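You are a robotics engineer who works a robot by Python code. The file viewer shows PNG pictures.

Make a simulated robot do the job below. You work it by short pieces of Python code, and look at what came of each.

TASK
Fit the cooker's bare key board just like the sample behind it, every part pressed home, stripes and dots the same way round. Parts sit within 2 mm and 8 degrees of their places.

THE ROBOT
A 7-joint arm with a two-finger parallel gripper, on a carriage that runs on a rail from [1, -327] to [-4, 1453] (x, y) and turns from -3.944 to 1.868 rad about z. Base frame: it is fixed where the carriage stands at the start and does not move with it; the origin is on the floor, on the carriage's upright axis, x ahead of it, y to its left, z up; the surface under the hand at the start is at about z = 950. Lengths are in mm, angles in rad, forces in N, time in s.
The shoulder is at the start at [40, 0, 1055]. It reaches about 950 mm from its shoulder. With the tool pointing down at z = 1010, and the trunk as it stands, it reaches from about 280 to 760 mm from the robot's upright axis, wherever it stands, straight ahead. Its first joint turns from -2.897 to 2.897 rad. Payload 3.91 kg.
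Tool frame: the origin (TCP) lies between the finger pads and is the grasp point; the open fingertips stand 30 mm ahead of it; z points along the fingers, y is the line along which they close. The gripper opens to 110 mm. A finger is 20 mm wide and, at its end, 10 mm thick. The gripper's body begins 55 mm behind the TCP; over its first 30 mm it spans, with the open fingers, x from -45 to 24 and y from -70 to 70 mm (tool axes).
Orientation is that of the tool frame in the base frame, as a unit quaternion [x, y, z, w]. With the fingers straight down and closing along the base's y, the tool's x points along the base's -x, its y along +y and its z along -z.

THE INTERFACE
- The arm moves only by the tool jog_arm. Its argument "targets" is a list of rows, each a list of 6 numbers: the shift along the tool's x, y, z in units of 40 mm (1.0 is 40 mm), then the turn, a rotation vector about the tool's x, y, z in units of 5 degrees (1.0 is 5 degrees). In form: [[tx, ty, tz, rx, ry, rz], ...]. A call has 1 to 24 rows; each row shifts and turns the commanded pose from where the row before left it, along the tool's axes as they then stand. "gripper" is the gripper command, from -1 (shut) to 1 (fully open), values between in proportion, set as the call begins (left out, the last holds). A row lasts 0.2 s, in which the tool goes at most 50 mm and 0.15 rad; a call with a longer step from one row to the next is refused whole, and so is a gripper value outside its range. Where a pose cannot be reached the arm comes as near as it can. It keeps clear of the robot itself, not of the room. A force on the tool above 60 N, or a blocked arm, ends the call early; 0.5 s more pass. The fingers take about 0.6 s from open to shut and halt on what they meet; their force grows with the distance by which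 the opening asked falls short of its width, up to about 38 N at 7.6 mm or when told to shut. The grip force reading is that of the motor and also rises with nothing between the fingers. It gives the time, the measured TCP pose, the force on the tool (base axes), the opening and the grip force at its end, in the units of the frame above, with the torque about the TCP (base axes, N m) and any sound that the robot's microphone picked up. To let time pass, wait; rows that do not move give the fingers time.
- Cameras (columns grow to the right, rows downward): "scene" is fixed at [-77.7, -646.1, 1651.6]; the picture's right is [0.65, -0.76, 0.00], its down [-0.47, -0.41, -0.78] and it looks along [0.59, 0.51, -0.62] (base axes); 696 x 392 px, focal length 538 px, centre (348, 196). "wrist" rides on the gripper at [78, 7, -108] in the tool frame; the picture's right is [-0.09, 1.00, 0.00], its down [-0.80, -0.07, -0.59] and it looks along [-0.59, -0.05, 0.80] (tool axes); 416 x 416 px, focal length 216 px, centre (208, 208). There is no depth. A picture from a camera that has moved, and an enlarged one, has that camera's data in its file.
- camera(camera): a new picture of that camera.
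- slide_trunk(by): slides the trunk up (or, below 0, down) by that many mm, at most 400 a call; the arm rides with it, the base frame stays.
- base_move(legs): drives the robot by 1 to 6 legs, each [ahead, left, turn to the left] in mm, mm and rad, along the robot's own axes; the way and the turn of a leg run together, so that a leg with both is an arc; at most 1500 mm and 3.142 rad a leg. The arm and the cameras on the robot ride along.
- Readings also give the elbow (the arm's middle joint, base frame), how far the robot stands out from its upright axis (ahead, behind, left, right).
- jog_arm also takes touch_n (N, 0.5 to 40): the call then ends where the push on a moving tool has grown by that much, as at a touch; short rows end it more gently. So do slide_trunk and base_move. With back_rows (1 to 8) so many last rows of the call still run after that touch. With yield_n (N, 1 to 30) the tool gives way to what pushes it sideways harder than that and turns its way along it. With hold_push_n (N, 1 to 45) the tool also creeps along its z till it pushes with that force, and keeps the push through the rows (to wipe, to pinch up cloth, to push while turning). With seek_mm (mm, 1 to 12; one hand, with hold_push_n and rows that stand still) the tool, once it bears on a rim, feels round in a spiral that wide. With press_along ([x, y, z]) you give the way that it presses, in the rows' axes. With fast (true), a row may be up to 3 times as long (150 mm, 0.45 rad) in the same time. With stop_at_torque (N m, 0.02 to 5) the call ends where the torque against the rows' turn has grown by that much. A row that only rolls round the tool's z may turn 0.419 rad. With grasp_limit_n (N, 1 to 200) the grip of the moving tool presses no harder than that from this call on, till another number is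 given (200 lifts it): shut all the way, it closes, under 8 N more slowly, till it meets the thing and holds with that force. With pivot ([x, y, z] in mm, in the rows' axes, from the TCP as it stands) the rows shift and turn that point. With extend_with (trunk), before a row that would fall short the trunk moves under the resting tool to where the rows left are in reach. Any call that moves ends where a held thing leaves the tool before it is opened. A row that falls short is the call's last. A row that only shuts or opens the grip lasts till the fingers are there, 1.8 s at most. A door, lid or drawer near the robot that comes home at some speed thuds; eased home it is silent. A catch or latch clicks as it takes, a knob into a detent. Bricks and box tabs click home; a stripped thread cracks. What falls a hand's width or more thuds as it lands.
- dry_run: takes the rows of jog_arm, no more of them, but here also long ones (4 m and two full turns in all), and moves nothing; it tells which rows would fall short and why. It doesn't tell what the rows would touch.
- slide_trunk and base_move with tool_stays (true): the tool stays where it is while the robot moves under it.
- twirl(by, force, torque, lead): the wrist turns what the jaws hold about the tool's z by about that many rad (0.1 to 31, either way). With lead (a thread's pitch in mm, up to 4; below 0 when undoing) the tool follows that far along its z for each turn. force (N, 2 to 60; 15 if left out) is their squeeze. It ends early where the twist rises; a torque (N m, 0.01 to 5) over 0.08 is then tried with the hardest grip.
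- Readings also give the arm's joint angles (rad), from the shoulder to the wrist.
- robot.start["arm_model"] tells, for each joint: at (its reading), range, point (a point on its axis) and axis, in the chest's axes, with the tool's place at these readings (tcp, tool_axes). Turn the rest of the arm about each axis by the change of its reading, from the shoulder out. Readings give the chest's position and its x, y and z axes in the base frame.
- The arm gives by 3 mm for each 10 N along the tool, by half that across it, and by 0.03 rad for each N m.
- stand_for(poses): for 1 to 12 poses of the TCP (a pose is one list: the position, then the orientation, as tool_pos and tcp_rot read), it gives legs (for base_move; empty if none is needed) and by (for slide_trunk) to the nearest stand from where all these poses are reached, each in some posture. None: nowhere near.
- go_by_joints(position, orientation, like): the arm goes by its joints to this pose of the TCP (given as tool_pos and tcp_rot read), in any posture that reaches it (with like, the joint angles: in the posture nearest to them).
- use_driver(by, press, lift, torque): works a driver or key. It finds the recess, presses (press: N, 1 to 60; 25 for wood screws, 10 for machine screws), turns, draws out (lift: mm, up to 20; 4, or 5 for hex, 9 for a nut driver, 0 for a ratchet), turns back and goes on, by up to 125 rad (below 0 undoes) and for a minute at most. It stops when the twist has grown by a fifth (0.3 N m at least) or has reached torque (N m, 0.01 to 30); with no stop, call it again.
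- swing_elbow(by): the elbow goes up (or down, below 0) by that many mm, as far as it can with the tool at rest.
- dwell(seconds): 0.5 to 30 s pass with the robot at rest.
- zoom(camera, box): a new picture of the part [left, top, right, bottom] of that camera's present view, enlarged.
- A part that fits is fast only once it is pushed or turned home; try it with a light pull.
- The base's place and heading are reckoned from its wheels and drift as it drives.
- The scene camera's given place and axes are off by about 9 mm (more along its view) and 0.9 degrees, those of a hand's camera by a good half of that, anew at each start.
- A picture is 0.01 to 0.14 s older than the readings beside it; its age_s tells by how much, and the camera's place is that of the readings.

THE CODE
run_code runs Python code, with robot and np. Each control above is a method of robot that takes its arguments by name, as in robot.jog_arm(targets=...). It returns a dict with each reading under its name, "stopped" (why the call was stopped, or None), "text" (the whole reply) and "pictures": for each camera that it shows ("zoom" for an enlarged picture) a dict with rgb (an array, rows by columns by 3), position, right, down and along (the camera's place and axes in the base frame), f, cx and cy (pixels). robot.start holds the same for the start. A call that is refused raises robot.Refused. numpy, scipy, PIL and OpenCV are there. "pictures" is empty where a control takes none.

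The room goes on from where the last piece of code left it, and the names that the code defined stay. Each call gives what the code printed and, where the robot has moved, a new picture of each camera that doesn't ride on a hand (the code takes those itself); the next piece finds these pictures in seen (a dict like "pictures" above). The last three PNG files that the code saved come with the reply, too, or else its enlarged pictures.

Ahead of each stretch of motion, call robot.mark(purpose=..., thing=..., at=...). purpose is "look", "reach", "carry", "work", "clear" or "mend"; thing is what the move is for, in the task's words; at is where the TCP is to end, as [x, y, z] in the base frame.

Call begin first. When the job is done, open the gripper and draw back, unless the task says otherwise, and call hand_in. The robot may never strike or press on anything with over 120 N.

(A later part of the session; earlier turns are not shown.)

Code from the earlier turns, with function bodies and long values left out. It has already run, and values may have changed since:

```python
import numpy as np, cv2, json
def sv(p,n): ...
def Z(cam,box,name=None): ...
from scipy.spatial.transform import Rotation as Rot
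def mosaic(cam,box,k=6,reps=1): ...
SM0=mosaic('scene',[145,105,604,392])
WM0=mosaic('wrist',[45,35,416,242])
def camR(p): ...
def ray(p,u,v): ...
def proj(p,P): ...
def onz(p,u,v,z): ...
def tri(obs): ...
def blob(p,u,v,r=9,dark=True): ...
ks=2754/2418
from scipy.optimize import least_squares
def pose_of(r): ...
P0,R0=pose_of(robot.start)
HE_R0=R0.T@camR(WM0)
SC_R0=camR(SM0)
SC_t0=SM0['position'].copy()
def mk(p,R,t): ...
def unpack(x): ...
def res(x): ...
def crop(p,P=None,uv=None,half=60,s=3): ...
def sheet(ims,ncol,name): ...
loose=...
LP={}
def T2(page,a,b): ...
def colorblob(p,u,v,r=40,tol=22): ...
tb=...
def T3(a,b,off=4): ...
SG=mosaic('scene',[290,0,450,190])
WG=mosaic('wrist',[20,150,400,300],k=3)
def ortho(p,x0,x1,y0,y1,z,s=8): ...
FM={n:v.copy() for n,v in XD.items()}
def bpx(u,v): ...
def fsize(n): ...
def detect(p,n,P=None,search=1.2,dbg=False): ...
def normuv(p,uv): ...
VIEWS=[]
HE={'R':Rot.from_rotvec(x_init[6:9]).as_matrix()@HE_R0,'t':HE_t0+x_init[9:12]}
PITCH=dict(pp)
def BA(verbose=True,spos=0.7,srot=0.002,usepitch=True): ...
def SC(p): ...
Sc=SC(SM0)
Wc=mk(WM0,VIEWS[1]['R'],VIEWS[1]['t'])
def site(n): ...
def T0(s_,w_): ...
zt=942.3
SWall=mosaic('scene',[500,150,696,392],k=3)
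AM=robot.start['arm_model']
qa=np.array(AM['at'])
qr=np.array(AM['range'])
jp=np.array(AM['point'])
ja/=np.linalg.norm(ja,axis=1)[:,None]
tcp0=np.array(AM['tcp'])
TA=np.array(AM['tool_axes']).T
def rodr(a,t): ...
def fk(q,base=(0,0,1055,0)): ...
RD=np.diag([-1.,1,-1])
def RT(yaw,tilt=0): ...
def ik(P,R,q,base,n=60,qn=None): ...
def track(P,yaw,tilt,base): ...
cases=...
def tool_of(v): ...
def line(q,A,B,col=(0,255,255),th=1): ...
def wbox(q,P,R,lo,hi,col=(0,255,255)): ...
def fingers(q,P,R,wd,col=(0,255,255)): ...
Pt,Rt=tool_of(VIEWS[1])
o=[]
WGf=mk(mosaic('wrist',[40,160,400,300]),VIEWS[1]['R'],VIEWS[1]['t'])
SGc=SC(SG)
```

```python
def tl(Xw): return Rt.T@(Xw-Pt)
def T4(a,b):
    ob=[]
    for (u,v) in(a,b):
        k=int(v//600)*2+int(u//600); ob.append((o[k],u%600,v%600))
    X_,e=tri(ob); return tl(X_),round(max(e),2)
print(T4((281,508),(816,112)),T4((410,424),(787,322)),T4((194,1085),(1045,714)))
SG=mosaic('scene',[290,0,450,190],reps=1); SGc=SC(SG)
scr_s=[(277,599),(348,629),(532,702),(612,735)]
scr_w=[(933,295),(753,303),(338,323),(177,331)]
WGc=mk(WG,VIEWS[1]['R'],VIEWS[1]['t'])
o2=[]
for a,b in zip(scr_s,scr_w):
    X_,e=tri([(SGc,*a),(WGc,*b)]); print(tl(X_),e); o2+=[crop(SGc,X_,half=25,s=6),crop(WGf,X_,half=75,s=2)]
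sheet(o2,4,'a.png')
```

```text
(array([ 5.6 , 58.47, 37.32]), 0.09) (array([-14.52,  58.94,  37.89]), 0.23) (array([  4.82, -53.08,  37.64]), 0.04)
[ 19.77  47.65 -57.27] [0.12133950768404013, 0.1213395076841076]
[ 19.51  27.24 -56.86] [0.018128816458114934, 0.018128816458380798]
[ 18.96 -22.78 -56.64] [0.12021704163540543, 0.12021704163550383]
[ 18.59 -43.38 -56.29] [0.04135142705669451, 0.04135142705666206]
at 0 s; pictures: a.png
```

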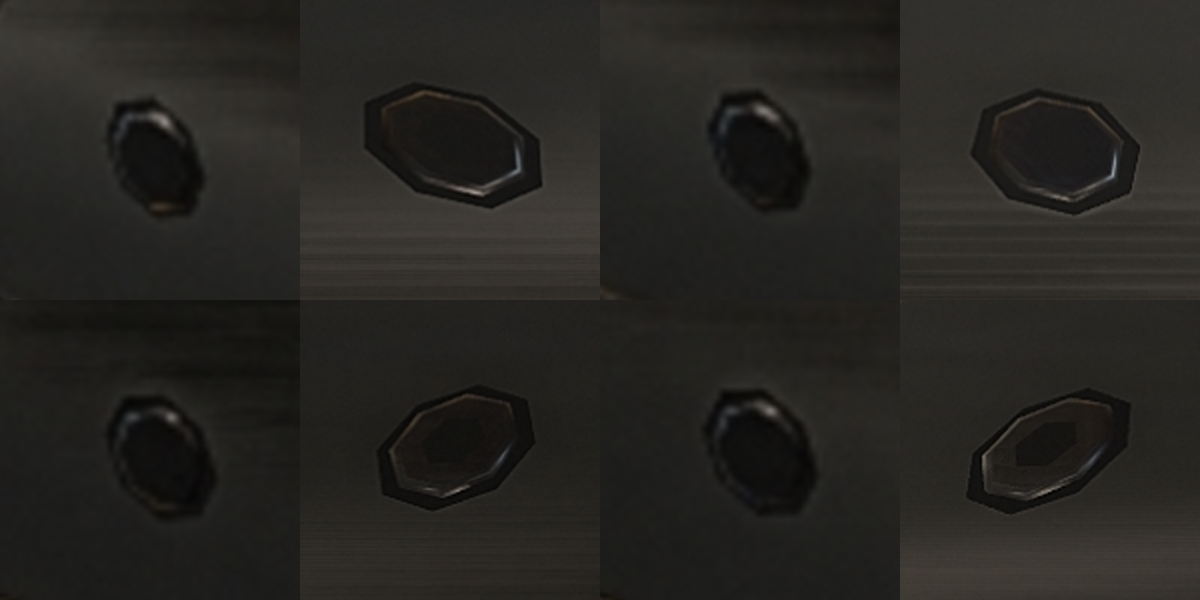

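```python
import inspect
HEN_t=np.array([82.8,6.7,-115.6]); HE_SD=1.0
HE_R0_given=HE_R0.copy()
def BA(verbose=True,spos=0.6,srot=0.002,usepitch=False):
    fn=list(FM); fi={n:i for i,n in enumerate(fn)}; nf=len(fn); V=[v for v in VIEWS if len(v['obs'])>=5 and not v.get('skip')]; nv=len(V)
    isb=np.array([n[0]=='b' for n in fn])
    ns=max(v.get('stand',0) for v in V)
    x0=np.r_[np.zeros(3),HE['t'],FM['t1a'][2],FM['b_btn6a'][2],np.array([FM[n][:2] for n in fn]).ravel(),np.concatenate([np.r_[np.zeros(3),v['t']] for v in V]),np.zeros(4*ns)]
    o0=8+2*nf; o1=o0+6*nv; HR=HE['R'].copy()
    idx=[np.array([fi[n] for n in v['obs']]) for v in V]; ob=[np.array(list(v['obs'].values())) for v in V]
    ia=np.array([fi[a+'a'] for a in PITCH]); ib=np.array([fi[a+'b'] for a in PITCH]); pv=np.array(list(PITCH.values()))
    def un(x):
        Xs=np.c_[x[8:o0].reshape(-1,2),np.where(isb,x[7],x[6])]
        c=x[o0:o1].reshape(-1,6); Rs=Rot.from_rotvec(c[:,:3]).as_matrix()
        return Rot.from_rotvec(x[:3]).as_matrix()@HR,x[3:6],Xs,[(Rs[i]@V[i]['R'],c[i,3:]) for i in range(nv)]
    def rd(v,x):
        s=v.get('stand',0)
        if s==0: return v['P'],v['Rt']
        a=x[o1+4*(s-1):o1+4*s]; Rz=rodr([0,0,1],a[3]); c=np.array([450,-150,0]); return Rz@(v['P']-c)+c+a[:3],Rz@v['Rt']
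    def rv(M): return np.array([M[2,1]-M[1,2],M[0,2]-M[2,0],M[1,0]-M[0,1]])/2
    def f(x):
        hR,ht,Xs,cams=un(x); r=[]
        for i,(R,t) in enumerate(cams):
            q=(Xs[idx[i]]-t)@R; e=(q[:,:2]/q[:,2:]-ob[i])*q[:,2:]/0.025
            r.append((e/(1+(e/2.5)**2)**.25).ravel())
            if V[i]['kind']=='scene': r.append(np.r_[rv(R@SC_R0.T)/0.015,(t-SC_t0)/10])
            else:
                Rt=R@hR.T; Pt=t-Rt@ht; Pr,Rr=rd(V[i],x)
                r.append(np.r_[rv(Rt@Rr.T)/srot,(Pt-Pr)/spos])
        r.append(np.r_[rv(hR@HE_R0.T)/0.008,(ht-HEN_t)/HE_SD])
        r.append((np.linalg.norm(Xs[ia]-Xs[ib],axis=1)-pv)/(0.03 if usepitch else 0.3))
        r.append(x[o1:]/np.tile([10,10,0.3,0.02],ns))
        return np.concatenate(r)
    from scipy.sparse import lil_matrix
    nr=len(f(x0)); S=lil_matrix((nr,len(x0)),dtype=int); k=0
    for i in range(nv):
        for j in idx[i]:
            S[k:k+2,6:8]=1; S[k:k+2,8+2*j:10+2*j]=1; S[k:k+2,o0+6*i:o0+6*i+6]=1; k+=2
        S[k:k+6,:6]=1; S[k:k+6,o0+6*i:o0+6*i+6]=1; s=V[i].get('stand',0)
        if s: S[k:k+6,o1+4*(s-1):o1+4*s]=1
        k+=6
    S[k:k+6,:6]=1; k+=6
    for a,b in zip(ia,ib): S[k,8+2*a:10+2*a]=1; S[k,8+2*b:10+2*b]=1; k+=1
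    for j in range(4*ns): S[k+j,o1+j]=1
    from scipy.optimize._numdiff import approx_derivative,group_columns
    S=S.tocsr(); grp=group_columns(S)
    x=x0.copy()
    for it in range(10):
        J=approx_derivative(f,x,method='2-point',abs_step=1e-6,sparsity=(S,grp)); Hh=(J.T@J).toarray()
        dx=np.linalg.solve(Hh+1e-9*np.eye(len(x)),-(J.T@f(x))); x+=dx
        if np.abs(dx).max()<2e-3: break
    sd=np.sqrt(np.diag(np.linalg.inv(Hh)))
    hR,ht,Xs,cams=un(x); HE['R'],HE['t']=hR,ht.copy()
    for s in range(ns): STAND[s+1]=x[o1+4*s:o1+4*s+4].copy()
    for n,Xi in zip(fn,Xs): FM[n]=Xi
    for i,(R,t) in enumerate(cams):
        V[i]['R'],V[i]['t']=R,t.copy()
        if verbose:
            q=(Xs[idx[i]]-t)@R; e=(q[:,:2]/q[:,2:]-ob[i])*q[:,2:]
            Rt=R@hR.T; Pt=t-Rt@ht; Pr,Rr=rd(V[i],x)
            if verbose==2 or i>=nv-4: print(i,V[i]['kind'],len(idx[i]),'rms %.3f'%np.sqrt((e**2).mean()),*(() if V[i]['kind']=='scene' else ('seen-read',Pt-Pr,'mrad',1e3*rv(Rt@Rr.T))))
    print('HE t',ht,'sd',sd[3:6],'rot mrad',1e3*rv(hR@HE_R0.T),'sd',1e3*sd[:3],'z',x[6:8],sd[6:8],'scale %.4f'%(np.linalg.norm(Xs[ia]-Xs[ib],axis=1).sum()/pv.sum()),x[o1:])
STAND={0:np.zeros(4)}; ST={'stand':0,'last':robot.start,'P':P0.copy(),'R':R0.copy(),'grip':1.0}
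BA()
def readpose(r=None):
    r=r or ST['last']; P,R=pose_of(r); a=STAND.get(ST['stand'],np.zeros(4)); Rz=rodr([0,0,1],a[3]); c=np.array([450,-150,0]); return Rz@(P-c)+c+a[:3],Rz@R
def ytl(R):
    yaw=np.degrees(np.arctan2(-R[0,1],R[1,1])); M=(rodr([0,0,1],np.radians(yaw))@RD).T@R
    return yaw,np.degrees(np.arctan2(M[0,2],M[0,0])),np.degrees(np.arcsin(R[2,1]))
def tip(P=None,R=None):
    P=ST['P'] if P is None else P; R=ST['R'] if R is None else R; return P+30*R[:,2]
def sstep(s,a=0,b=1): s=np.clip((s-a)/(b-a),0,1); return s*s*(3-2*s)
def plan(T1,R1,c0=None,c1=None,dyaw=None,rs=(0.0,1.0),vmax=44,wmax=0.135,nmin=2):
    """fingertip centre goes on a Bezier curve to T1; c0,c1: offsets of the control points. Returns poses (TCP,R)"""
    Pa,Ra=ST['P'],ST['R']; T0_=tip(Pa,Ra); T1=np.asarray(T1,float)
    ya,ta,_=ytl(Ra); yb,tb_,_=ytl(R1); dy=(yb-ya+180)%360-180
    if dyaw is not None: dy+=360*round((dyaw-dy)/360)
    ea=Rot.from_matrix(RT(ya,ta).T@Ra).as_rotvec(); eb=Rot.from_matrix(RT(yb,tb_).T@R1).as_rotvec()
    C0=T0_+((T1-T0_)/3 if c0 is None else np.asarray(c0,float)); C1=T1+((T0_-T1)/3 if c1 is None else np.asarray(c1,float))
    def pose(s):
        T=(1-s)**3*T0_+3*s*(1-s)**2*C0+3*s*s*(1-s)*C1+s**3*T1; u=sstep(s,*rs) if rs!=(0,1) else s
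        R=RT(ya+dy*u,ta+(tb_-ta)*u)@Rot.from_rotvec(ea+(eb-ea)*u).as_matrix(); return T-30*R[:,2],R
    ss=np.linspace(0,1,201); ps=[pose(s) for s in ss]
    c=np.r_[0,np.cumsum([max(np.linalg.norm(b[0]-a[0])/vmax,np.linalg.norm(Rot.from_matrix(a[1].T@b[1]).as_rotvec())/wmax,1e-9) for a,b in zip(ps,ps[1:])])]
    n=nmin
    while True:
        w_=np.minimum(1,np.minimum((np.arange(n)+1)/2.5,(n-np.arange(n))/3.0))
        if w_.sum()>=c[-1]: break
        n+=1
    return [pose(float(np.interp(v,c,ss))) for v in np.cumsum(w_)/w_.sum()*c[-1]]
def rows_of(poses,P=None,R=None):
    P=ST['P'] if P is None else P; R=ST['R'] if R is None else R; rows=[]
    for p,r in poses:
        rows.append([float(v) for v in np.r_[R.T@(p-P)/40,Rot.from_matrix(R.T@r).as_rotvec()/np.radians(5)]]); P,R=p,r
    return rows
def gcmd(wd): return float(np.clip(wd/55-1,-1,1))
def show(r):
    print('t %.1f'%r['clock'],'stop:',r['stopped'],'| F',r['ft_force'],'T',r['torque'],'w',r['gripper_width'],'ff',r['finger_force'],'q',r['joint angles'])
    std={'clock','tool_pos','tcp_rot','ft_force','torque','gripper_width','finger_force','joint angles','elbow','trunk travel left (down, up)','robot x, y, heading','stands out','chest position','chest axes'}
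    for l in r['text'].split('\n'):
        if l.split(':')[0] not in std: print('   >',l)
def run(poses,width=None,hold=0,**kw):
    rows=rows_of(poses)+[[0.]*6]*hold
    if width is not None: kw['gripper']=gcmd(width)
    nch=int(np.ceil(len(rows)/24)); k=int(np.ceil(len(rows)/nch))
    for i in range(0,len(rows),k):
        r=robot.jog_arm(targets=rows[i:i+k],**kw); ST['last']=r
        if r['stopped']: break
    show(r)
    if r['stopped'] or 'hold_push_n' in kw: ST['P'],ST['R']=readpose()
    elif poses: ST['P'],ST['R']=poses[-1]
    Pr,Rr=readpose(); print('   tip',tip(),'read-cmd',Pr-ST['P'],'mrad',1e3*Rot.from_matrix(Rr@ST['R'].T).as_rotvec())
    return r
def dry(poses):
    rows=rows_of(poses if len(poses)<=24 else poses[::-1][::2][::-1]); r=robot.dry_run(targets=rows); print(len(poses),'rows;',r['text'])
def mark(purpose,thing,poses): robot.mark(purpose=purpose,thing=thing,at=[round(float(v),1) for v in (poses[-1][0] if isinstance(poses,list) else poses)])
def pnp(obs,R,t):
    Xs=np.array([FM[n] for n in obs]); ob=np.array(list(obs.values()))
    def f(x):
        q=(Xs-t-x[3:])@(Rot.from_rotvec(x[:3]).as_matrix()@R); return np.r_[((q[:,:2]/q[:,2:]-ob)*q[:,2:]).ravel()/0.025,x[:3]/0.004,x[3:]/2.0]
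    s=least_squares(f,np.zeros(6),loss='soft_l1',f_scale=2.5,x_scale=[.001]*3+[.2]*3)
    e=s.fun[:-6].reshape(-1,2)*0.025
    return Rot.from_rotvec(s.x[:3]).as_matrix()@R,t+s.x[3:],np.linalg.norm(e,axis=1),np.sqrt(np.diag(np.linalg.inv(s.jac.T@s.jac)))
USED=set()
def locate(p,R,t,search=2.0):
    fn=[n for n in FM if n not in USED]; obs={}
    for sr in(search,1.0):
        q=mk(p,R,t); obs={}
        for n in fn:
            uv=detect(q,n,search=sr)
            if uv is not None: obs[n]=normuv(q,uv)
        if len(obs)<3: return R,t,{},None
        R,t,e,sd=pnp(obs,R,t)
    good={n:v for (n,v),ee in zip(obs.items(),e) if ee<0.12}
    if len(good)>=3: R,t,e,sd=pnp(good,R,t)
    return R,t,good,(np.sqrt((e**2).mean()),sd,len(obs)-len(good))
PICS=[]
def look(box=(0,0,416,242),k=4,search=2.0,use=True):
    p=mosaic('wrist',box,k=k); Pr,Rr=readpose()
    R,t=Rr@HE['R'],Pr+Rr@HE['t']
    R,t,obs,inf=locate(p,R,t,search)
    Pq,Rq=pose_of(ST['last'])
    v=dict(kind='wrist',obs=obs,R=R,t=t,P=Pq,Rt=Rq,stand=ST['stand'],q=ST['last']['joint angles'],cmd=(ST['P'].copy(),ST['R'].copy()),skip=not use); VIEWS.append(v)
    p['view']=v; PICS.append(p)
    if len(PICS)>12: PICS.pop(0)
    if len(obs)>=4:
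        Pt,Rt=tool_of(v); print('look: %d feats rms %.3f rej %d'%(len(obs),inf[0],inf[2]),'sd',inf[1][3:],'| seen-cmd tip',tip(Pt,Rt)-tip(),'mrad',1e3*Rot.from_matrix(Rt@ST['R'].T).as_rotvec(),'| seen-read',Pt-Pr)
        ST['P'],ST['R']=Pt,Rt
    else:
        print('look: too few features',len(obs)); v['R'],v['t']=ST['R']@HE['R'],ST['P']+ST['R']@HE['t']
    return mk(p,v['R'],v['t'])
def cal(p): return mk(p,p['view']['R'],p['view']['t'])
def resync():
    v=VIEWS[-1]
    if len(v['obs'])>=4: ST['P'],ST['R']=tool_of(v)
def retri():
    global Sc,Wc
    Sc=SC(SM0); Wc=mk(WM0,VIEWS[1]['R'],VIEWS[1]['t'])
    for n,(s_,w_) in tb.items():
        a=colorblob(Sc,s_[0]*ks,s_[1]*ks,tol=14);b=colorblob(Wc,*w_,tol=14); LP[n]=tri([(Sc,*a[:2]),(Wc,*b[:2])])[0]
    for n,(s_,w_) in loose.items(): LP[n]=tri([(Sc,s_[0]*ks,s_[1]*ks),(Wc,*w_)])[0]
retri(); resync(); print(LP['btnW1'],site('b_btn4'),site('b_btn1'),site('b_btn6'))
pl=plan(LP['btnW1']+[0,0,22],RT(0),c1=[0,0,80]); dry(pl)
```

```text
0 scene 67 rms 0.011
1 wrist 55 rms 0.012 seen-read [-0.04  0.09 -0.01] mrad [-0.58 -0.25  2.6 ]
HE t [  82.92    6.94 -115.58] sd [1. 1. 1.] rot mrad [  7.44  -3.11 -42.87] sd [1.95 2.   4.09] z [960.17 974.14] [3.09 3.  ] scale 0.9947 []
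[ 397.18 -229.12  974.18] [391.63  -4.78 974.14] [386.97 108.46 974.14] [394.75 -80.24 974.14]
8 rows; every row is in reach
at 0 s; pictures: scene
```

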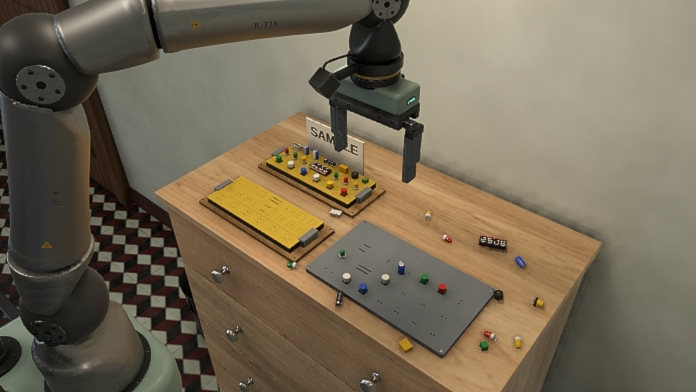

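```python
def BA(verbose=True,spos=0.6,srot=0.002,usepitch=False):
    fn=list(FM); fi={n:i for i,n in enumerate(fn)}; nf=len(fn); V=[v for v in VIEWS if len(v['obs'])>=5 and not v.get('skip')]; nv=len(V)
    isb=np.array([n[0]=='b' for n in fn])
    ns=max(v.get('stand',0) for v in V)
    x0=np.r_[np.zeros(3),HE['t'],FM['t1a'][2],FM['b_btn6a'][2],np.array([FM[n][:2] for n in fn]).ravel(),np.concatenate([np.r_[np.zeros(3),v['t']] for v in V]),np.zeros(4*ns)]
    o0=8+2*nf; o1=o0+6*nv; HR=HE['R'].copy()
    idx=[np.array([fi[n] for n in v['obs']]) for v in V]; ob=[np.array(list(v['obs'].values())) for v in V]
    ia=np.array([fi[a+'a'] for a in PITCH]); ib=np.array([fi[a+'b'] for a in PITCH]); pv=np.array(list(PITCH.values()))
    wts=[np.ones((len(i),1)) for i in idx]
    def un(x):
        Xs=np.c_[x[8:o0].reshape(-1,2),np.where(isb,x[7],x[6])]
        c=x[o0:o1].reshape(-1,6); Rs=Rot.from_rotvec(c[:,:3]).as_matrix()
        return Rot.from_rotvec(x[:3]).as_matrix()@HR,x[3:6],Xs,[(Rs[i]@V[i]['R'],c[i,3:]) for i in range(nv)]
    def rd(v,x):
        s=v.get('stand',0)
        if s==0: return v['P'],v['Rt']
        a=x[o1+4*(s-1):o1+4*s]; Rz=rodr([0,0,1],a[3]); c=np.array([450,-150,0]); return Rz@(v['P']-c)+c+a[:3],Rz@v['Rt']
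    def rv(M): return np.array([M[2,1]-M[1,2],M[0,2]-M[2,0],M[1,0]-M[0,1]])/2
    def f(x,upd=False):
        hR,ht,Xs,cams=un(x); r=[]
        for i,(R,t) in enumerate(cams):
            q=(Xs[idx[i]]-t)@R; e=(q[:,:2]/q[:,2:]-ob[i])*q[:,2:]/0.025
            if upd: wts[i]=np.where(['S' in n for n in V[i]['obs']],0.4,1.)[:,None]/(1+(e**2).sum(1,keepdims=True)/9)**.5
            r.append((e*wts[i]).ravel())
            if V[i]['kind']=='scene': r.append(np.r_[rv(R@SC_R0.T)/0.015,(t-SC_t0)/10])
            else:
                Rt=R@hR.T; Pt=t-Rt@ht; Pr,Rr=rd(V[i],x)
                r.append(np.r_[rv(Rt@Rr.T)/srot,(Pt-Pr)/spos])
        r.append(np.r_[rv(hR@HE_R0.T)/0.008,(ht-HEN_t)/HE_SD])
        r.append((np.linalg.norm(Xs[ia]-Xs[ib],axis=1)-pv)/(0.03 if usepitch else 0.3))
        r.append(x[o1:]/np.tile([10,10,0.3,0.02],ns))
        return np.concatenate(r)
    from scipy.sparse import lil_matrix
    nr=len(f(x0)); S=lil_matrix((nr,len(x0)),dtype=int); k=0
    for i in range(nv):
        for j in idx[i]:
            S[k:k+2,6:8]=1; S[k:k+2,8+2*j:10+2*j]=1; S[k:k+2,o0+6*i:o0+6*i+6]=1; k+=2
        S[k:k+6,:6]=1; S[k:k+6,o0+6*i:o0+6*i+6]=1; s=V[i].get('stand',0)
        if s: S[k:k+6,o1+4*(s-1):o1+4*s]=1
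        k+=6
    S[k:k+6,:6]=1; k+=6
    for a,b in zip(ia,ib): S[k,8+2*a:10+2*a]=1; S[k,8+2*b:10+2*b]=1; k+=1
    for j in range(4*ns): S[k+j,o1+j]=1
    from scipy.optimize._numdiff import approx_derivative,group_columns
    S=S.tocsr(); grp=group_columns(S)
    x=x0.copy()
    for it in range(12):
        r0=f(x,upd=True)
        J=approx_derivative(f,x,method='3-point',abs_step=1e-5,sparsity=(S,grp)); Hh=(J.T@J).toarray()
        dx=np.linalg.solve(Hh+1e-9*np.eye(len(x)),-(J.T@r0)); x+=dx
        if np.abs(dx).max()<3e-3: break
    sd=np.sqrt(np.diag(np.linalg.inv(Hh)))
    hR,ht,Xs,cams=un(x); HE['R'],HE['t']=hR,ht.copy()
    for s in range(ns): STAND[s+1]=x[o1+4*s:o1+4*s+4].copy()
    for n,Xi in zip(fn,Xs): FM[n]=Xi
    for i,(R,t) in enumerate(cams):
        V[i]['R'],V[i]['t']=R,t.copy()
        if verbose:
            q=(Xs[idx[i]]-t)@R; e=(q[:,:2]/q[:,2:]-ob[i])*q[:,2:]
            Rt=R@hR.T; Pt=t-Rt@ht; Pr,Rr=rd(V[i],x)
            if verbose==2 or i>=nv-3: print(i,V[i]['kind'],len(idx[i]),'rms %.3f'%np.sqrt((e**2).mean()),*(() if V[i]['kind']=='scene' else ('seen-read',Pt-Pr,'mrad',1e3*rv(Rt@Rr.T))))
    print('it',it,'HE t',ht,'sd',sd[3:6],'rot mrad',1e3*rv(hR@HE_R0.T),'sd',1e3*sd[:3],'z',x[6:8],sd[6:8],'scale %.4f'%(np.linalg.norm(Xs[ia]-Xs[ib],axis=1).sum()/pv.sum()),x[o1:])
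BA(); retri(); resync(); print(LP['btnW1'],site('b_btn4'),site('b_btn1'),site('b_btn6'))
```

```text
0 scene 67 rms 0.014
1 wrist 55 rms 0.010 seen-read [ 0.02  0.02 -0.01] mrad [-0.52 -0.18  0.15]
it 5 HE t [  82.76    6.76 -115.57] sd [1. 1. 1.] rot mrad [ 7.76 -3.12 -2.82] sd [1.95 2.   6.6 ] z [959.89 973.84] [3.09 3.  ] scale 0.9954 []
[ 399.14 -232.16  973.89] [403.13  -7.63 973.84] [403.28 105.76 973.84] [403.04 -83.21 973.84]
at 0 s; pictures: none, as the robot has not moved
```

```python
pl=plan(LP['btnW1']+[0,0,14],RT(0),c1=[0,0,80])
mark('reach','white key',pl); r=run(pl,width=24,hold=2)
p=look(search=4.0); BA(); retri(); resync(); p=cal(p)
fingers(p,ST['P'],ST['R'],r['gripper_width'])
q=crop(p,tip(),half=330,s=1.5); sv(q,'a.png'); print(LP['btnW1'],tip())
```

```text
t 2.1 stop: None | F [0.3, 0.3, 0.4] T [0.0, 0.03, 0.03] w 24.2 ff 0.1 q [0.85, 0.234, 0.314, 2.016, -0.093, 0.904, -0.487]
   > mean force: [0.06, -0.29, -0.53]
   > joints allow a turn about the tool's z of: [3.665, -3.491]
   tip [ 399.14 -232.16  987.89] read-cmd [-0.34  1.16  0.51] mrad [-4.  0.  0.]
look: 29 feats rms 0.025 rej 0 sd [0.05 0.03 0.03] | seen-cmd tip [1.37 0.36 1.24] mrad [-3.66  0.08  0.67] | seen-read [ 1.71 -0.69  0.73]
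0 scene 67 rms 0.013
1 wrist 55 rms 0.014 seen-read [-0.71  0.33 -0.03] mrad [-0.7  -0.13 -0.08]
2 wrist 29 rms 0.008 seen-read [ 0.73 -0.3   0.02] mrad [ 0.18 -0.04  0.45]
it 5 HE t [  82.75    6.79 -115.56] sd [1. 1. 1.] rot mrad [ 7.57 -2.91 -6.43] sd [1.4  1.44 6.22] z [958.61 972.61] [1.44 1.41] scale 0.9982 []
[ 398.4  -231.45  972.66] [ 399.53 -231.41  988.42]
at 2 s; pictures: scene, a.png
```

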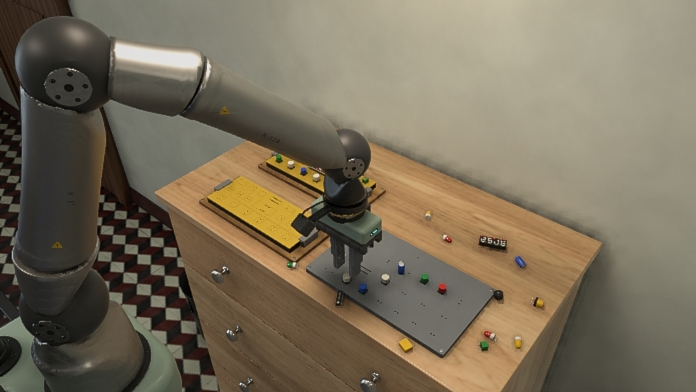

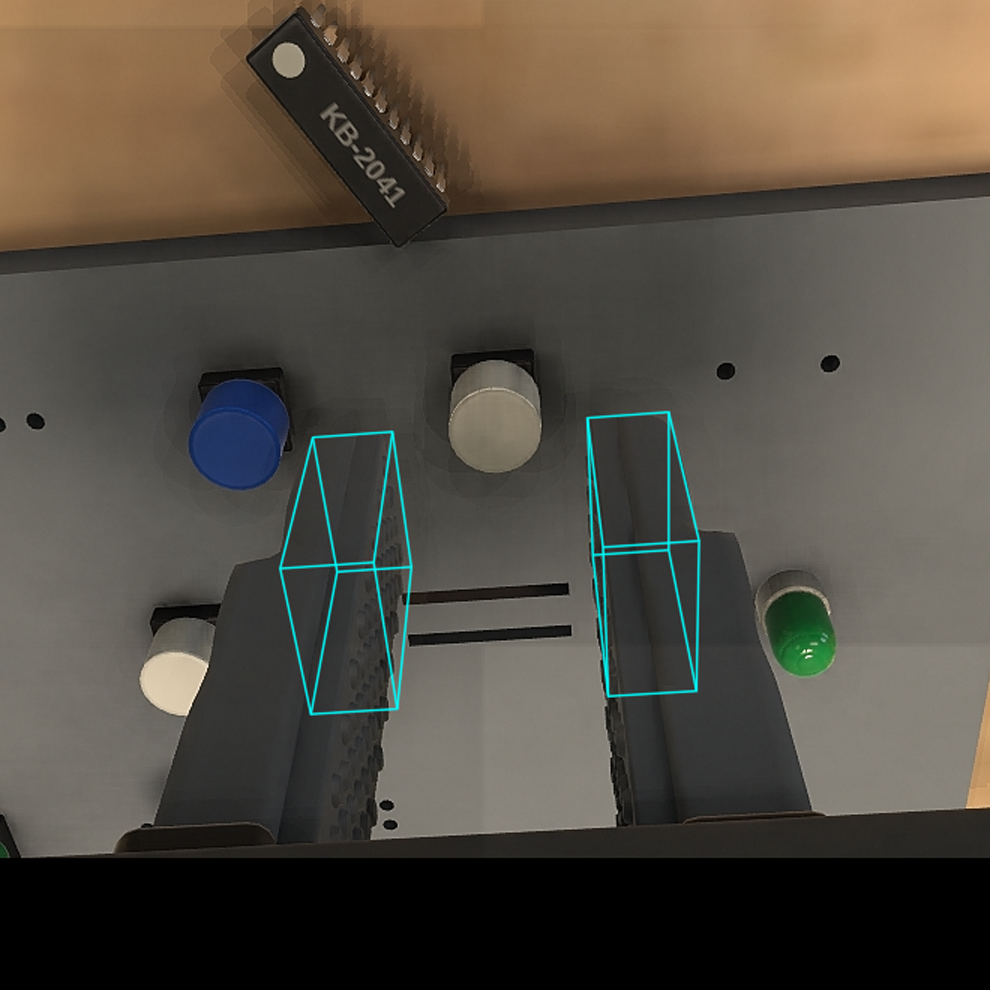

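```python
p=cal(PICS[-1]); a=colorblob(p,*proj(p,LP['btnW1']),r=50,tol=14); print('top seen at',onz(p,a[0],a[1],LP['btnW1'][2]),FM['t1a'])
ZT=lambda:FM['t1a'][2]
ZB=lambda:FM['b_btn6a'][2]
G=np.r_[LP['btnW1'][:2],ZT()+5.0]
pl=plan(G,RT(0),vmax=14); mark('reach','white key',pl); r=run(pl)
r=run([],width=0,hold=3)
p=look()
pg=p
q=crop(p,tip(),half=130,s=4); fingers(q,ST['P'],ST['R'],r['gripper_width']); sv(q,'a.png'); print(tip())
```

```text
top seen at [ 397.36 -231.14  972.66] [ 398.46 -183.1   958.61]
t 3.2 stop: None | F [0.4, 0.3, 0.3] T [0.01, 0.01, -0.03] w 24.2 ff 0.1 q [0.841, 0.269, 0.304, 2.049, -0.108, 0.838, -0.475]
   > joints allow a turn about the tool's z of: [3.665, -3.491]
   tip [ 398.4  -231.45  963.61] read-cmd [-0.6   0.65  0.19] mrad [-2.  0.  0.]
t 4.2 stop: None | F [0.6, 0.1, 0.8] T [0.0, 0.01, 0.03] w 11.6 ff 37.4 q [0.841, 0.274, 0.305, 2.044, -0.105, 0.848, -0.476]
   > mean force: [0.13, 0.16, 0.03]
   > joints allow a turn about the tool's z of: [3.665, -3.491]
   tip [ 398.4  -231.45  963.61] read-cmd [-0.5   0.55  0.39] mrad [8. 8. 0.]
look: 17 feats rms 0.013 rej 0 sd [0.06 0.03 0.05] | seen-cmd tip [-0.56  0.64  0.29] mrad [ 3.44  5.81 -0.06] | seen-read [ 0.12 -0.01 -0.09]
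[ 397.84 -230.81  963.91]
at 4 s; pictures: scene, a.png
```

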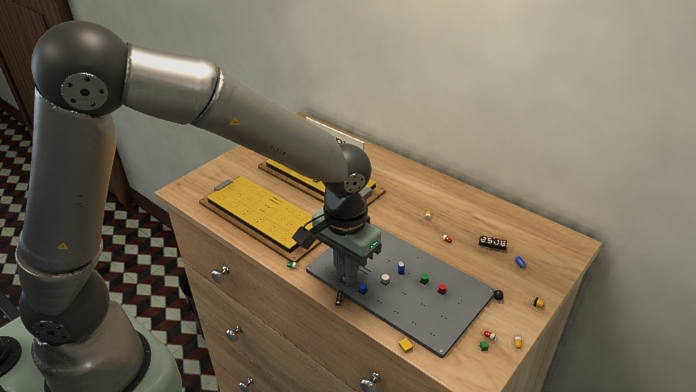

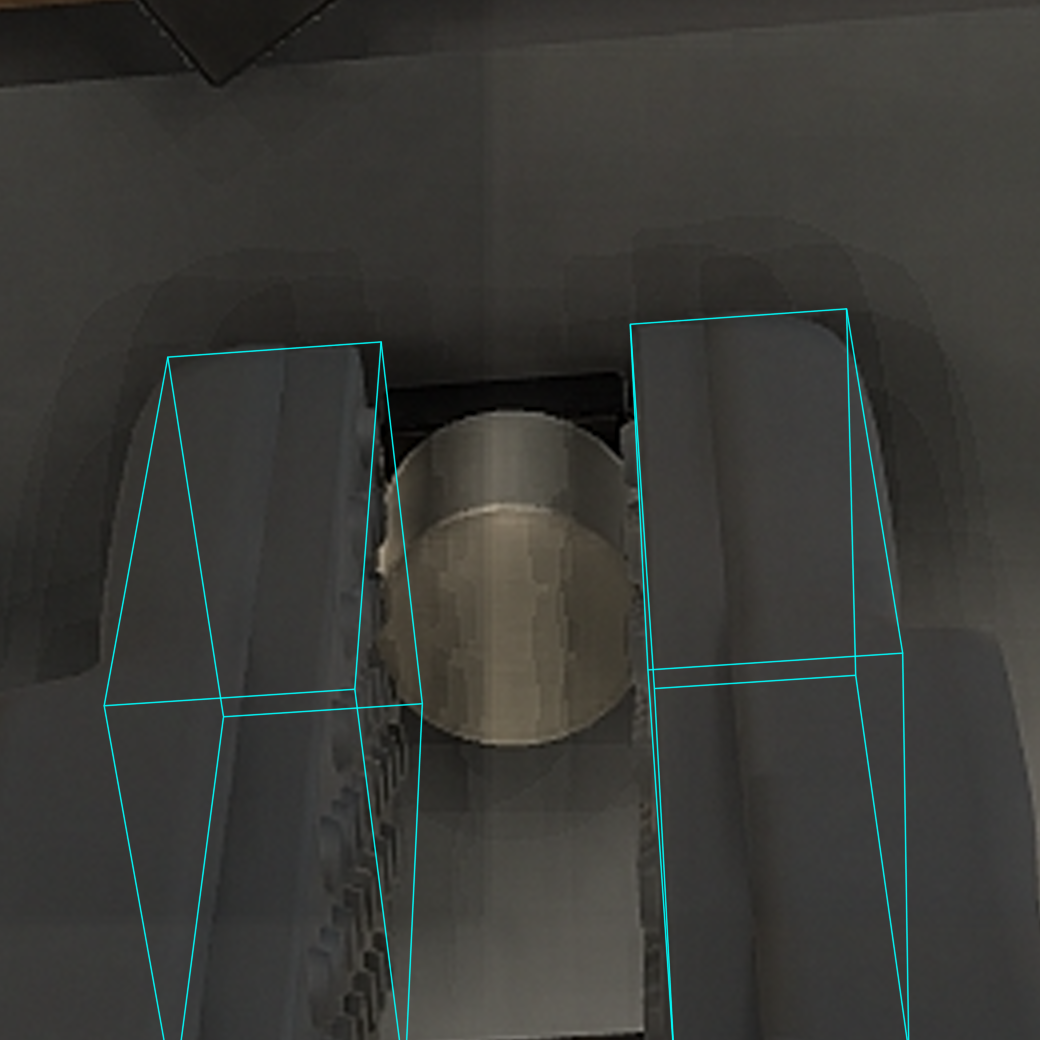

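```python
from scipy.spatial import ConvexHull
from scipy.ndimage import map_coordinates
def s_box(hx,hy,z0,z1,cx=0,cy=0,b=0):
    V=np.array([[cx+a*hx,cy+c*hy,z] for z in(z0,z1) for a,c in((-1,-1),(1,-1),(1,1),(-1,1))],float)
    F=[[3,2,1,0],[4,5,6,7]]+[[i,(i+1)%4,4+(i+1)%4,4+i] for i in range(4)]
    return V,F
def s_rev(prof,cx=0,cy=0,N=40):
    an=np.arange(N)*2*np.pi/N
    V=np.array([[cx+r*np.cos(a),cy+r*np.sin(a),z] for r,z in prof for a in an]); m=len(prof)
    F=[list(range(N))[::-1],[(m-1)*N+i for i in range(N)]]+[[j*N+i,j*N+(i+1)%N,(j+1)*N+(i+1)%N,(j+1)*N+i] for j in range(m-1) for i in range(N)]
    return V,F
PINL=6.0
def pins(pitch,r=0.6): return [s_rev([(0.12,-PINL),(r,-PINL+1.4),(r,0)],0,s*pitch/2,N=12) for s in(-1,1)]
DIM={'btn':[6.4,4.,6.25,14.],'led':[5.5,5.,5.,19.],'cap':[6.25,22.],'buzz':[8.,10.],'trim':[5.,5.,9.5],'film':[3.9,9.2,14.5],'conn':[5.,11.,12.],'ic':[4.3,14.,4.3,8.8],'disp':[9.5,25.,9.]}
PP={'btn':8,'led':5,'cap':5,'buzz':7.6,'trim':6,'film':14,'conn':15}
def model(kind,d=None):
    d=DIM[kind] if d is None else d
    if kind=='btn': S=[s_box(d[0],d[0],0,d[1]),s_rev([(d[2],d[1]),(d[2],d[3])])]
    if kind=='led': S=[s_rev([(d[0],0),(d[0],d[1])]),s_rev([(d[2],d[1])]+[(d[2]*np.cos(a),d[3]-d[2]+d[2]*np.sin(a)) for a in np.radians([0,15,30,45,60,75,87])])]
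    if kind=='cap': S=[s_rev([(d[0],0),(d[0],d[1]-1.2),(d[0]-.15,d[1]-.6),(d[0]-.6,d[1]-.15),(d[0]-1.3,d[1])])]
    if kind=='buzz': S=[s_rev([(d[0],0),(d[0],d[1])])]
    if kind in('trim','film','conn','disp'): S=[s_box(d[0],d[1],0,d[2])]
    if kind=='ic': S=[s_box(d[0],d[1],d[2],d[3])]
    if kind in PP: S+=pins(PP[kind])
    return S
_topo={}
def topo(V,F):
    key=(len(V),len(F))
    if key not in _topo:
        E={}
        for fi,f_ in enumerate(F):
            for a,b in zip(f_,f_[1:]+f_[:1]): E.setdefault((min(a,b),max(a,b)),[]).append(fi)
        _topo[key]=(np.array(list(E)),np.array(list(E.values())),np.array([[f_[0],f_[len(f_)//3],f_[(2*len(f_))//3]] for f_ in F]))
    E,EF,T=_topo[key]; n=np.cross(V[T[:,1]]-V[T[:,0]],V[T[:,2]]-V[T[:,0]]); n/=np.linalg.norm(n,axis=1)[:,None]
    return E,EF,n,(n*V[T[:,0]]).sum(1)
def hidden(Pts,C,n,d,shrink=0.06):
    D=C-Pts; num=(d-shrink)[None]-Pts@n.T; den=D@n.T
    with np.errstate(divide='ignore',invalid='ignore'): t=num/den
    t0=np.where(den<0,t,-np.inf).max(1); t1=np.where(den>0,t,np.inf).min(1)
    return (np.maximum(t0,0)<np.minimum(t1,1))
def finger_solids(wd,g=0.0):
    S=[]
    for s in(1,-1):
        S.append(s_box(10+g,5+g,0,30+g,0,s*(wd/2+5))); S.append(s_box(13+g,7.2+g,-50,3+g,0,s*(wd/2+7)))
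    S.append(s_box(25,70,-100,-50))
    return S
def edgepts(kind,P,R,p,occ=(),d=None,step=0.45,floor=None):
    S=model(kind,d); C=R.T@(p['position']-P); tp=[topo(*s) for s in S]; out=[]
    for si,((V,F),(E,EF,n,dd)) in enumerate(zip(S,tp)):
        fr=n@C>dd; f0,f1=fr[EF[:,0]],fr[EF[:,1]]; sharp=(n[EF[:,0]]*n[EF[:,1]]).sum(1)<0.6
        for e in np.nonzero((f0!=f1)|(sharp&(f0|f1)))[0]:
            L=np.linalg.norm(V[E[e,0]]-V[E[e,1]]); k=max(1,int(round(L/step)))
            if L<0.2: continue
            for t in (np.arange(k)+.5)/k:
                if L>3 and min(t,1-t)*L<0.6: continue
                out.append((si,E[e,0],E[e,1],t,f0[e]!=f1[e]))
    out=np.array(out); A,B=ends(S,out); Q=A+(B-A)*out[:,3:4]; vis=np.ones(len(Q),bool)
    for (E,EF,n,dd) in tp: vis&=~hidden(Q,C,n,dd)
    Qw=Q@R.T+P
    for (Po,Ro,So) in occ:
        for s in So:
            _,_,n,dd=topo(*s); vis&=~hidden((Qw-Po)@Ro,Ro.T@(p['position']-Po),n,dd)
    if floor is not None: vis&=Qw[:,2]>floor
    return out[vis]
def ends(S,o):
    off=np.cumsum([0]+[len(s[0]) for s in S]); VV=np.concatenate([s[0] for s in S]); si=o[:,0].astype(int)
    return VV[off[si]+o[:,1].astype(int)],VV[off[si]+o[:,2].astype(int)]
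def draw(q,kind,P,R,occ=(),col=(0,255,255),floor=None,d=None):
    o=edgepts(kind,P,R,q,occ,d=d,step=0.6,floor=floor); A,B=ends(model(kind,d),o)
    for u,v in proj(q,(A+(B-A)*o[:,3:4])@R.T+P): cv2.circle(q['rgb'],(int((u-.5)*16),int((v-.5)*16)),18,col,-1,cv2.LINE_AA,4)
    return q
def fit(kind,P,R,views,sp=(3,3,3),sr=(.3,.3,.3),frame=None,dims=False,ranges=(1.6,1.0,0.6,0.4,0.3),floor=None,usepins=True,quiet=False):
    """views: list of (picture, occluders). Priors sp (mm), sr (rad) along the axes of frame."""
    Fm=np.eye(3) if frame is None else frame; d0=np.array(DIM[kind],float); nd=len(d0) if dims else 0
    x=np.zeros(6+nd)
    def st(x): return P+Fm@x[:3],Rot.from_rotvec(Fm@x[3:6]).as_matrix()@R,(d0+x[6:] if dims else d0)
    cs=[]
    for p,occ in views:
        sc=p['f']/np.linalg.norm(P-p['position']); c=crop(p,P+R@[0,0,6],half=int(sc*(38 if kind=='disp' else 26)),s=1)
        im=np.sqrt(cv2.GaussianBlur(c['rgb'].astype(np.float32),(0,0),0.7)+4); cs.append((c,im,sc,occ))
    for rg in ranges:
        Pc,Rc,dc=st(x); data=[]
        for c,im,sc,occ in cs:
            o=edgepts(kind,Pc,Rc,c,occ,d=dc,floor=floor)
            nb=len(model(kind))-(2 if kind in PP else 0)
            if not usepins: o=o[o[:,0]<nb]
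            A,B=ends(model(kind,dc),o); a,b=proj(c,A@Rc.T+Pc),proj(c,B@Rc.T+Pc); m=a+(b-a)*o[:,3:4]
            tg=b-a; L=np.linalg.norm(tg,axis=1); tg/=L[:,None]+1e-9; nr=np.c_[-tg[:,1],tg[:,0]]
            R_=max(rg*sc,1.6); ss=np.arange(-R_-1,R_+1.01,0.25); prof=0
            for tt in(-0.15*sc,0,0.15*sc):
                xy=m[:,None]+nr[:,None]*ss[None,:,None]+tg[:,None]*tt-.5
                prof=prof+np.stack([map_coordinates(im[...,ch],[xy[...,1],xy[...,0]],order=1,mode='nearest') for ch in range(3)],-1)/3
            g=np.linalg.norm(prof[:,8:]-prof[:,:-8],axis=2); s2=ss[4:-4]
            loc=np.zeros_like(g,bool); loc[:,1:-1]=(g[:,1:-1]>=g[:,2:])&(g[:,1:-1]>g[:,:-2])
            sco=np.where(loc,g*np.exp(-0.5*(s2/(0.7*R_))**2),0); j=sco.argmax(1); ii=np.arange(len(j)); gm=g[ii,j]
            ok=(sco[ii,j]>0)&(gm>0.25)&(L>1e-3); jj=np.clip(j,1,len(s2)-2)
            den=g[ii,jj-1]-2*g[ii,jj]+g[ii,jj+1]; off=s2[jj]+0.25*np.where(den<0,0.5*(g[ii,jj-1]-g[ii,jj+1])/np.minimum(den,-1e-9),0)
            wt=np.minimum(1,gm/1.2)*np.where(o[:,4]>0,1,0.6)
            data.append((c,o[ok],(m+nr*off[:,None])[ok],nr[ok],wt[ok],sc))
        def f(x):
            Pc,Rc,dc=st(x); S=model(kind,dc) if dims else S0_; r=[]
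            for c,o,tg,nr,wt,sc in data:
                A,B=ends(S,o); e=((proj(c,(A+(B-A)*o[:,3:4])@Rc.T+Pc)-tg)*nr).sum(1)/sc; r.append(e*wt)
            return np.concatenate(r)
        S0_=model(kind); pri=np.r_[sp,sr,[1.5]*nd]; sig=0.3
        for it in range(4):
            e=f(x); w_=1/np.sqrt(1+(e/(0.3*rg))**2)
            J=np.stack([(f(x+np.eye(len(x))[i]*1e-4)-e)/1e-4 for i in range(len(x))],1)*w_[:,None]/sig
            Hh=J.T@J+np.diag(1/pri**2); x=x-np.linalg.solve(Hh,J.T@(e*w_/sig)+x/pri**2)
    e=f(x); sd=np.sqrt(np.diag(np.linalg.inv(Hh)))
    if not quiet: print(' fit',kind,'n',len(e),'med %.3f'%np.median(np.abs(e)),'dp',x[:3],'deg',np.degrees(x[3:6]),'sd',sd[:3],np.degrees(sd[3:6]),*(('dims',st(x)[2]) if dims else ()))
    return st(x)
def Rz(a): return rodr([0,0,1],np.radians(a))
def lying(ang,roll):
    a=np.array([np.cos(np.radians(ang)),np.sin(np.radians(ang)),0]); y=np.cross([0,0,1],a); return np.stack([np.cross(y,a),y,a],1)@Rz(roll)
ZTAB=ZT()-9
V0=[(Sc,()),(Wc,())]; PARTS={}
init={'conn':('conn',18,0,6),'ledG':('led',119,13,8),'film':('film',162,0,7),'ledY1':('led',24,0,8),'ledR1':('led',-94,0,8),'capL':('cap',-127,90,11),'ledR2':('led',90,11,8),'trim':('trim',-42,0,4.7),'ledY2':('led',-146,80,8)}
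o=[]
for n,(kind,ang,roll,hc) in init.items():
    R_=lying(ang,roll); P_=LP[n]-R_[:,2]*hc; print(n,end='')
    P_,R_,d_=fit(kind,P_,R_,V0,dims=True,ranges=(2,1.6,1.2,1.0,0.6,0.4,0.3)); PARTS[n]=[kind,P_,R_,d_]
    o+=[draw(crop(p,P_+R_[:,2]*5,half=62,s=2),kind,P_,R_,d=d_) for p in(Sc,Wc)]
sheet(o,6,'a.png')
```

```text
conn fit conn n 629 med 0.070 dp [ 1.11  0.5  -2.72] deg [ 0.41 -1.05  3.01] sd [0.08 0.07 0.13] [0.38 0.51 0.26] dims [ 4.77 10.79 12.02]
ledG fit led n 491 med 0.087 dp [0.02 0.88 0.2 ] deg [-1.6  -4.96  0.06] sd [0.04 0.06 0.1 ] [0.94 1.65 0.28] dims [ 5.56  5.13  4.78 17.67]
film fit film n 548 med 0.051 dp [-0.23  0.15 -0.32] deg [ 0.9  -0.31 -0.13] sd [0.04 0.03 0.07] [0.43 0.41 0.18] dims [ 3.71  9.34 14.67]
ledY1 fit led n 500 med 0.085 dp [ 1.79  0.67 -0.63] deg [6.21 9.16 0.22] sd [0.13 0.06 0.13] [2.17 1.15 0.29] dims [ 5.47  5.79  4.71 18.26]
ledR1 fit led n 494 med 0.087 dp [ 0.68 -0.99 -0.73] deg [ 4.1  10.73  1.17] sd [0.11 0.07 0.14] [0.7  1.73 0.68] dims [ 5.55  5.07  4.74 17.63]
capL fit cap n 356 med 0.075 dp [-1.08 -0.57 -1.04] deg [-2.64 -1.52  2.51] sd [0.11 0.1  0.15] [1.35 1.86 0.53] dims [ 6.65 20.39]
ledR2 fit led n 505 med 0.071 dp [-0.03  0.82  0.52] deg [ -4.53 -13.16   0.33] sd [0.06 0.04 0.09] [0.52 2.17 0.31] dims [ 5.48  5.08  4.75 17.66]
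trim fit trim n 450 med 0.066 dp [ 0.57 -0.13 -0.43] deg [ 0.17 -0.88  0.56] sd [0.04 0.04 0.06] [0.45 0.46 0.3 ] dims [5.23 5.29 9.61]
ledY2 fit led n 503 med 0.061 dp [ 0.02 -1.25 -0.29] deg [-30.14 -21.65  -6.64] sd [0.05 0.04 0.08] [1.28 0.84 0.25] dims [ 5.58  4.98  4.57 17.64]
at 4 s; pictures: a.png
```

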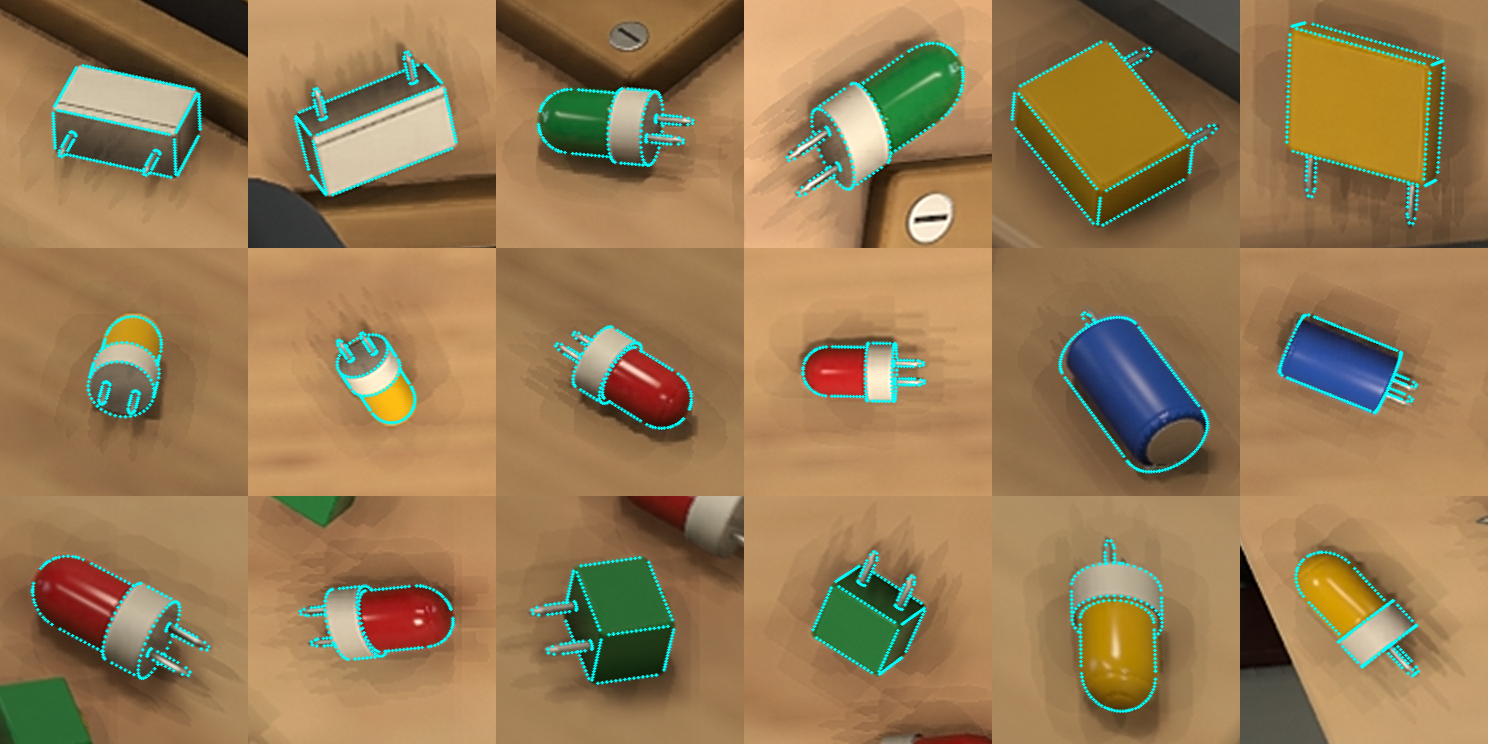

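```python
DIM.update(led=[5.52,5.05,4.75,17.65],film=[3.75,9.35,14.7],trim=[5.25,5.25,9.6],conn=[4.8,10.85,12.0],cap=[6.25,20.6])
o=[]
def sh(kind,P_,R_,d_=None,half=62,s=2,floor=None): return [draw(crop(p,P_+R_[:,2]*6,half=half,s=s),kind,P_,R_,d=d_,floor=floor) for p in(Sc,Wc)]
def tdisp(s_,w_): return tri([(Sc,s_[0]*ks,s_[1]*ks),(Wc,*w_)])[0]
for n,kind,P_,R_,fl in [('btnW1','btn',np.r_[LP['btnW1'][:2],ZT()],Rz(90),ZT()-.1),('btnR','btn',np.r_[LP['btnR'][:2],ZT()],Rz(90),ZT()-.1),('capT','cap',np.r_[LP['capT'][:2],ZT()+.5],Rz(-30),ZT()-.1),
   ('scap2','cap',np.r_[tdisp((899,241),(1946,1024))[:2]*0+[630.2,48.3]+site('b_cap2')[:2]-[467.74,49.45],ZB()],Rz(90),ZB()-.1),('ledT','led',np.r_[tdisp((1039,785),(1290,511))[:2],ZT()],Rz(0),ZT()-.1),
   ('ic','ic',np.r_[LP['ic'][:2]+[0,1],ZTAB+5],Rz(120),None),('disp','disp',np.r_[LP['disp'][:2],ZTAB+6],Rz(202),None)]:
    print(n,end=''); P_,R_,d_=fit(kind,P_,R_,V0,dims=True,ranges=(2.5,2,1.6,1.2,1.0,0.6,0.4,0.3),usepins=False,floor=fl); PARTS[n]=[kind,P_,R_,d_]; print('    ',P_,R_[:,2],R_[:,1])
    o+=sh(kind,P_,R_,d_,floor=fl,**(dict(half=124,s=1) if kind=='disp' else {}))
# buzzer and yellow key: mostly the scene camera
P_,R_,d_=fit('buzz',np.r_[LP['buzz'][:2],ZTAB+6],Rz(0),V0[:1],dims=True,sp=(3,3,.2),ranges=(2.5,2,1.6,1.2,1.0,0.6,0.4,0.3),usepins=False); PARTS['buzz']=['buzz',P_,R_,d_]; o+=sh('buzz',P_,R_,d_); print(P_,R_[:,2])
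R_=lying(-93,0); P_=LP['btnY']-R_[:,2]*7; P_[2]=ZTAB+6.5
P_,R_,d_=fit('btn',P_,R_,V0[:1],dims=True,sp=(3,3,.2),ranges=(2.5,2,1.6,1.2,1.0,0.6,0.4,0.3)); PARTS['btnY']=['btn',P_,R_,d_]; o+=sh('btn',P_,R_,d_); print(P_,R_[:,2],R_[:,1])
sheet(o,6,'a.png'); print(ZT(),ZB())
for n in init: print(n,PARTS[n][1],PARTS[n][2][:,2],PARTS[n][2][:,1])
```

```text
btnW1 fit btn n 489 med 0.046 dp [ 0.24 -0.08  0.28] deg [ 0.18 -0.54  0.67] sd [0.07 0.06 0.12] [0.35 0.38 0.6 ] dims [ 5.77  4.08  6.39 13.67]
     [ 398.64 -231.53  958.89] [-0.01 -0.    1.  ] [-1.   -0.01 -0.01]
btnR fit btn n 505 med 0.056 dp [ 0.14 -0.14  0.3 ] deg [0.2  0.34 0.14] sd [0.07 0.05 0.12] [0.32 0.44 0.55] dims [ 5.8   3.82  6.34 13.45]
     [ 483.05 -371.31  958.92] [ 0.01 -0.    1.  ] [-1.   -0.    0.01]
capT fit cap n 316 med 0.047 dp [ 0.5   0.09 -0.3 ] deg [-0.05  0.16  7.34] sd [0.08 0.05 0.13] [0.23 0.43 5.46] dims [ 6.03 20.51]
     [ 475.3  -291.8   958.81] [0. 0. 1.] [ 0.39  0.92 -0.  ]
scap2 fit cap n 330 med 0.054 dp [2.06 1.76 0.32] deg [ 1.65 -1.77  9.21] sd [0.33 0.35 0.32] [1.24 1.37 5.93] dims [ 6.14 20.52]
     [626.9   52.4  972.93] [-0.03 -0.03  1.  ] [-0.99 -0.16 -0.03]
ledT fit led n 297 med 0.036 dp [ 0.33  0.15 -0.03] deg [ 0.96 -0.93  1.72] sd [0.14 0.11 0.31] [0.71 0.86 5.77] dims [ 4.31  5.26  4.8  17.78]
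     [ 439.26 -186.54  958.58] [-0.02 -0.02  1.  ] [-0.03  1.    0.02]
ic fit ic n 510 med 0.065 dp [ 0.89 -0.17 -1.03] deg [ 2.96 -0.13  2.42] sd [0.08 0.1  1.01] [0.72 0.59 0.13] dims [ 4.45 14.62  4.43  8.41]
     [ 361.22 -246.66  953.58] [-0.   -0.05  1.  ] [-0.84 -0.54 -0.03]
disp fit disp n 828 med 0.060 dp [-0.27 -0.09 -1.19] deg [-1.87  4.55  0.03] sd [0.06 0.04 0.08] [0.22 0.32 0.16] dims [ 9.44 24.77  9.69]
     [ 644.94 -379.41  954.42] [0.08 0.03 1.  ] [ 0.38 -0.93  0.  ]
 fit buzz n 215 med 0.056 dp [ 0.29 -1.47 -0.  ] deg [-16.7    1.92  -7.81] sd [0.2 0.1 0.2] [0.68 0.92 4.97] dims [7.81 9.54]
[ 535.87 -450.32  955.61] [0.05 0.28 0.96]
 fit btn n 282 med 0.037 dp [-1.36 -1.   -0.01] deg [ 0.04  2.88 11.55] sd [0.2  0.07 0.2 ] [0.43 0.93 0.35] dims [ 6.09  4.19  6.48 13.73]
[ 564.39 -500.68  956.11] [ 0.15 -0.99 -0.  ] [ 0.99  0.15 -0.05]
958.6143303632219 972.6096472914712
conn [521.6  -95.52 953.8 ] [0.93 0.36 0.02] [-0.36  0.93  0.  ]
ledG [ 372.35 -133.81  954.38] [-0.48  0.87 -0.07] [-0.87 -0.47  0.16]
film [ 365.58 -387.57  953.27] [-0.95  0.31 -0.  ] [-0.31 -0.95 -0.02]
ledY1 [ 632.84 -243.09  955.03] [ 0.9   0.42 -0.1 ] [-0.4   0.9   0.16]
ledR1 [ 605.33 -298.36  954.54] [-0.05 -1.   -0.06] [ 0.98 -0.04 -0.19]
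capL [ 640.54 -432.71  954.06] [-0.57 -0.82  0.02] [-0.03  0.05  1.  ]
ledR2 [ 458.2  -483.81  954.6 ] [ 0.    1.   -0.08] [-1.    0.   -0.04]
trim [ 430.89 -476.02  954.17] [ 0.75 -0.66  0.01] [0.66 0.75 0.01]
ledY2 [ 480.44 -513.04  954.4 ] [-0.88 -0.47 -0.05] [-0.26  0.38  0.89]
at 4 s; pictures: a.png
```

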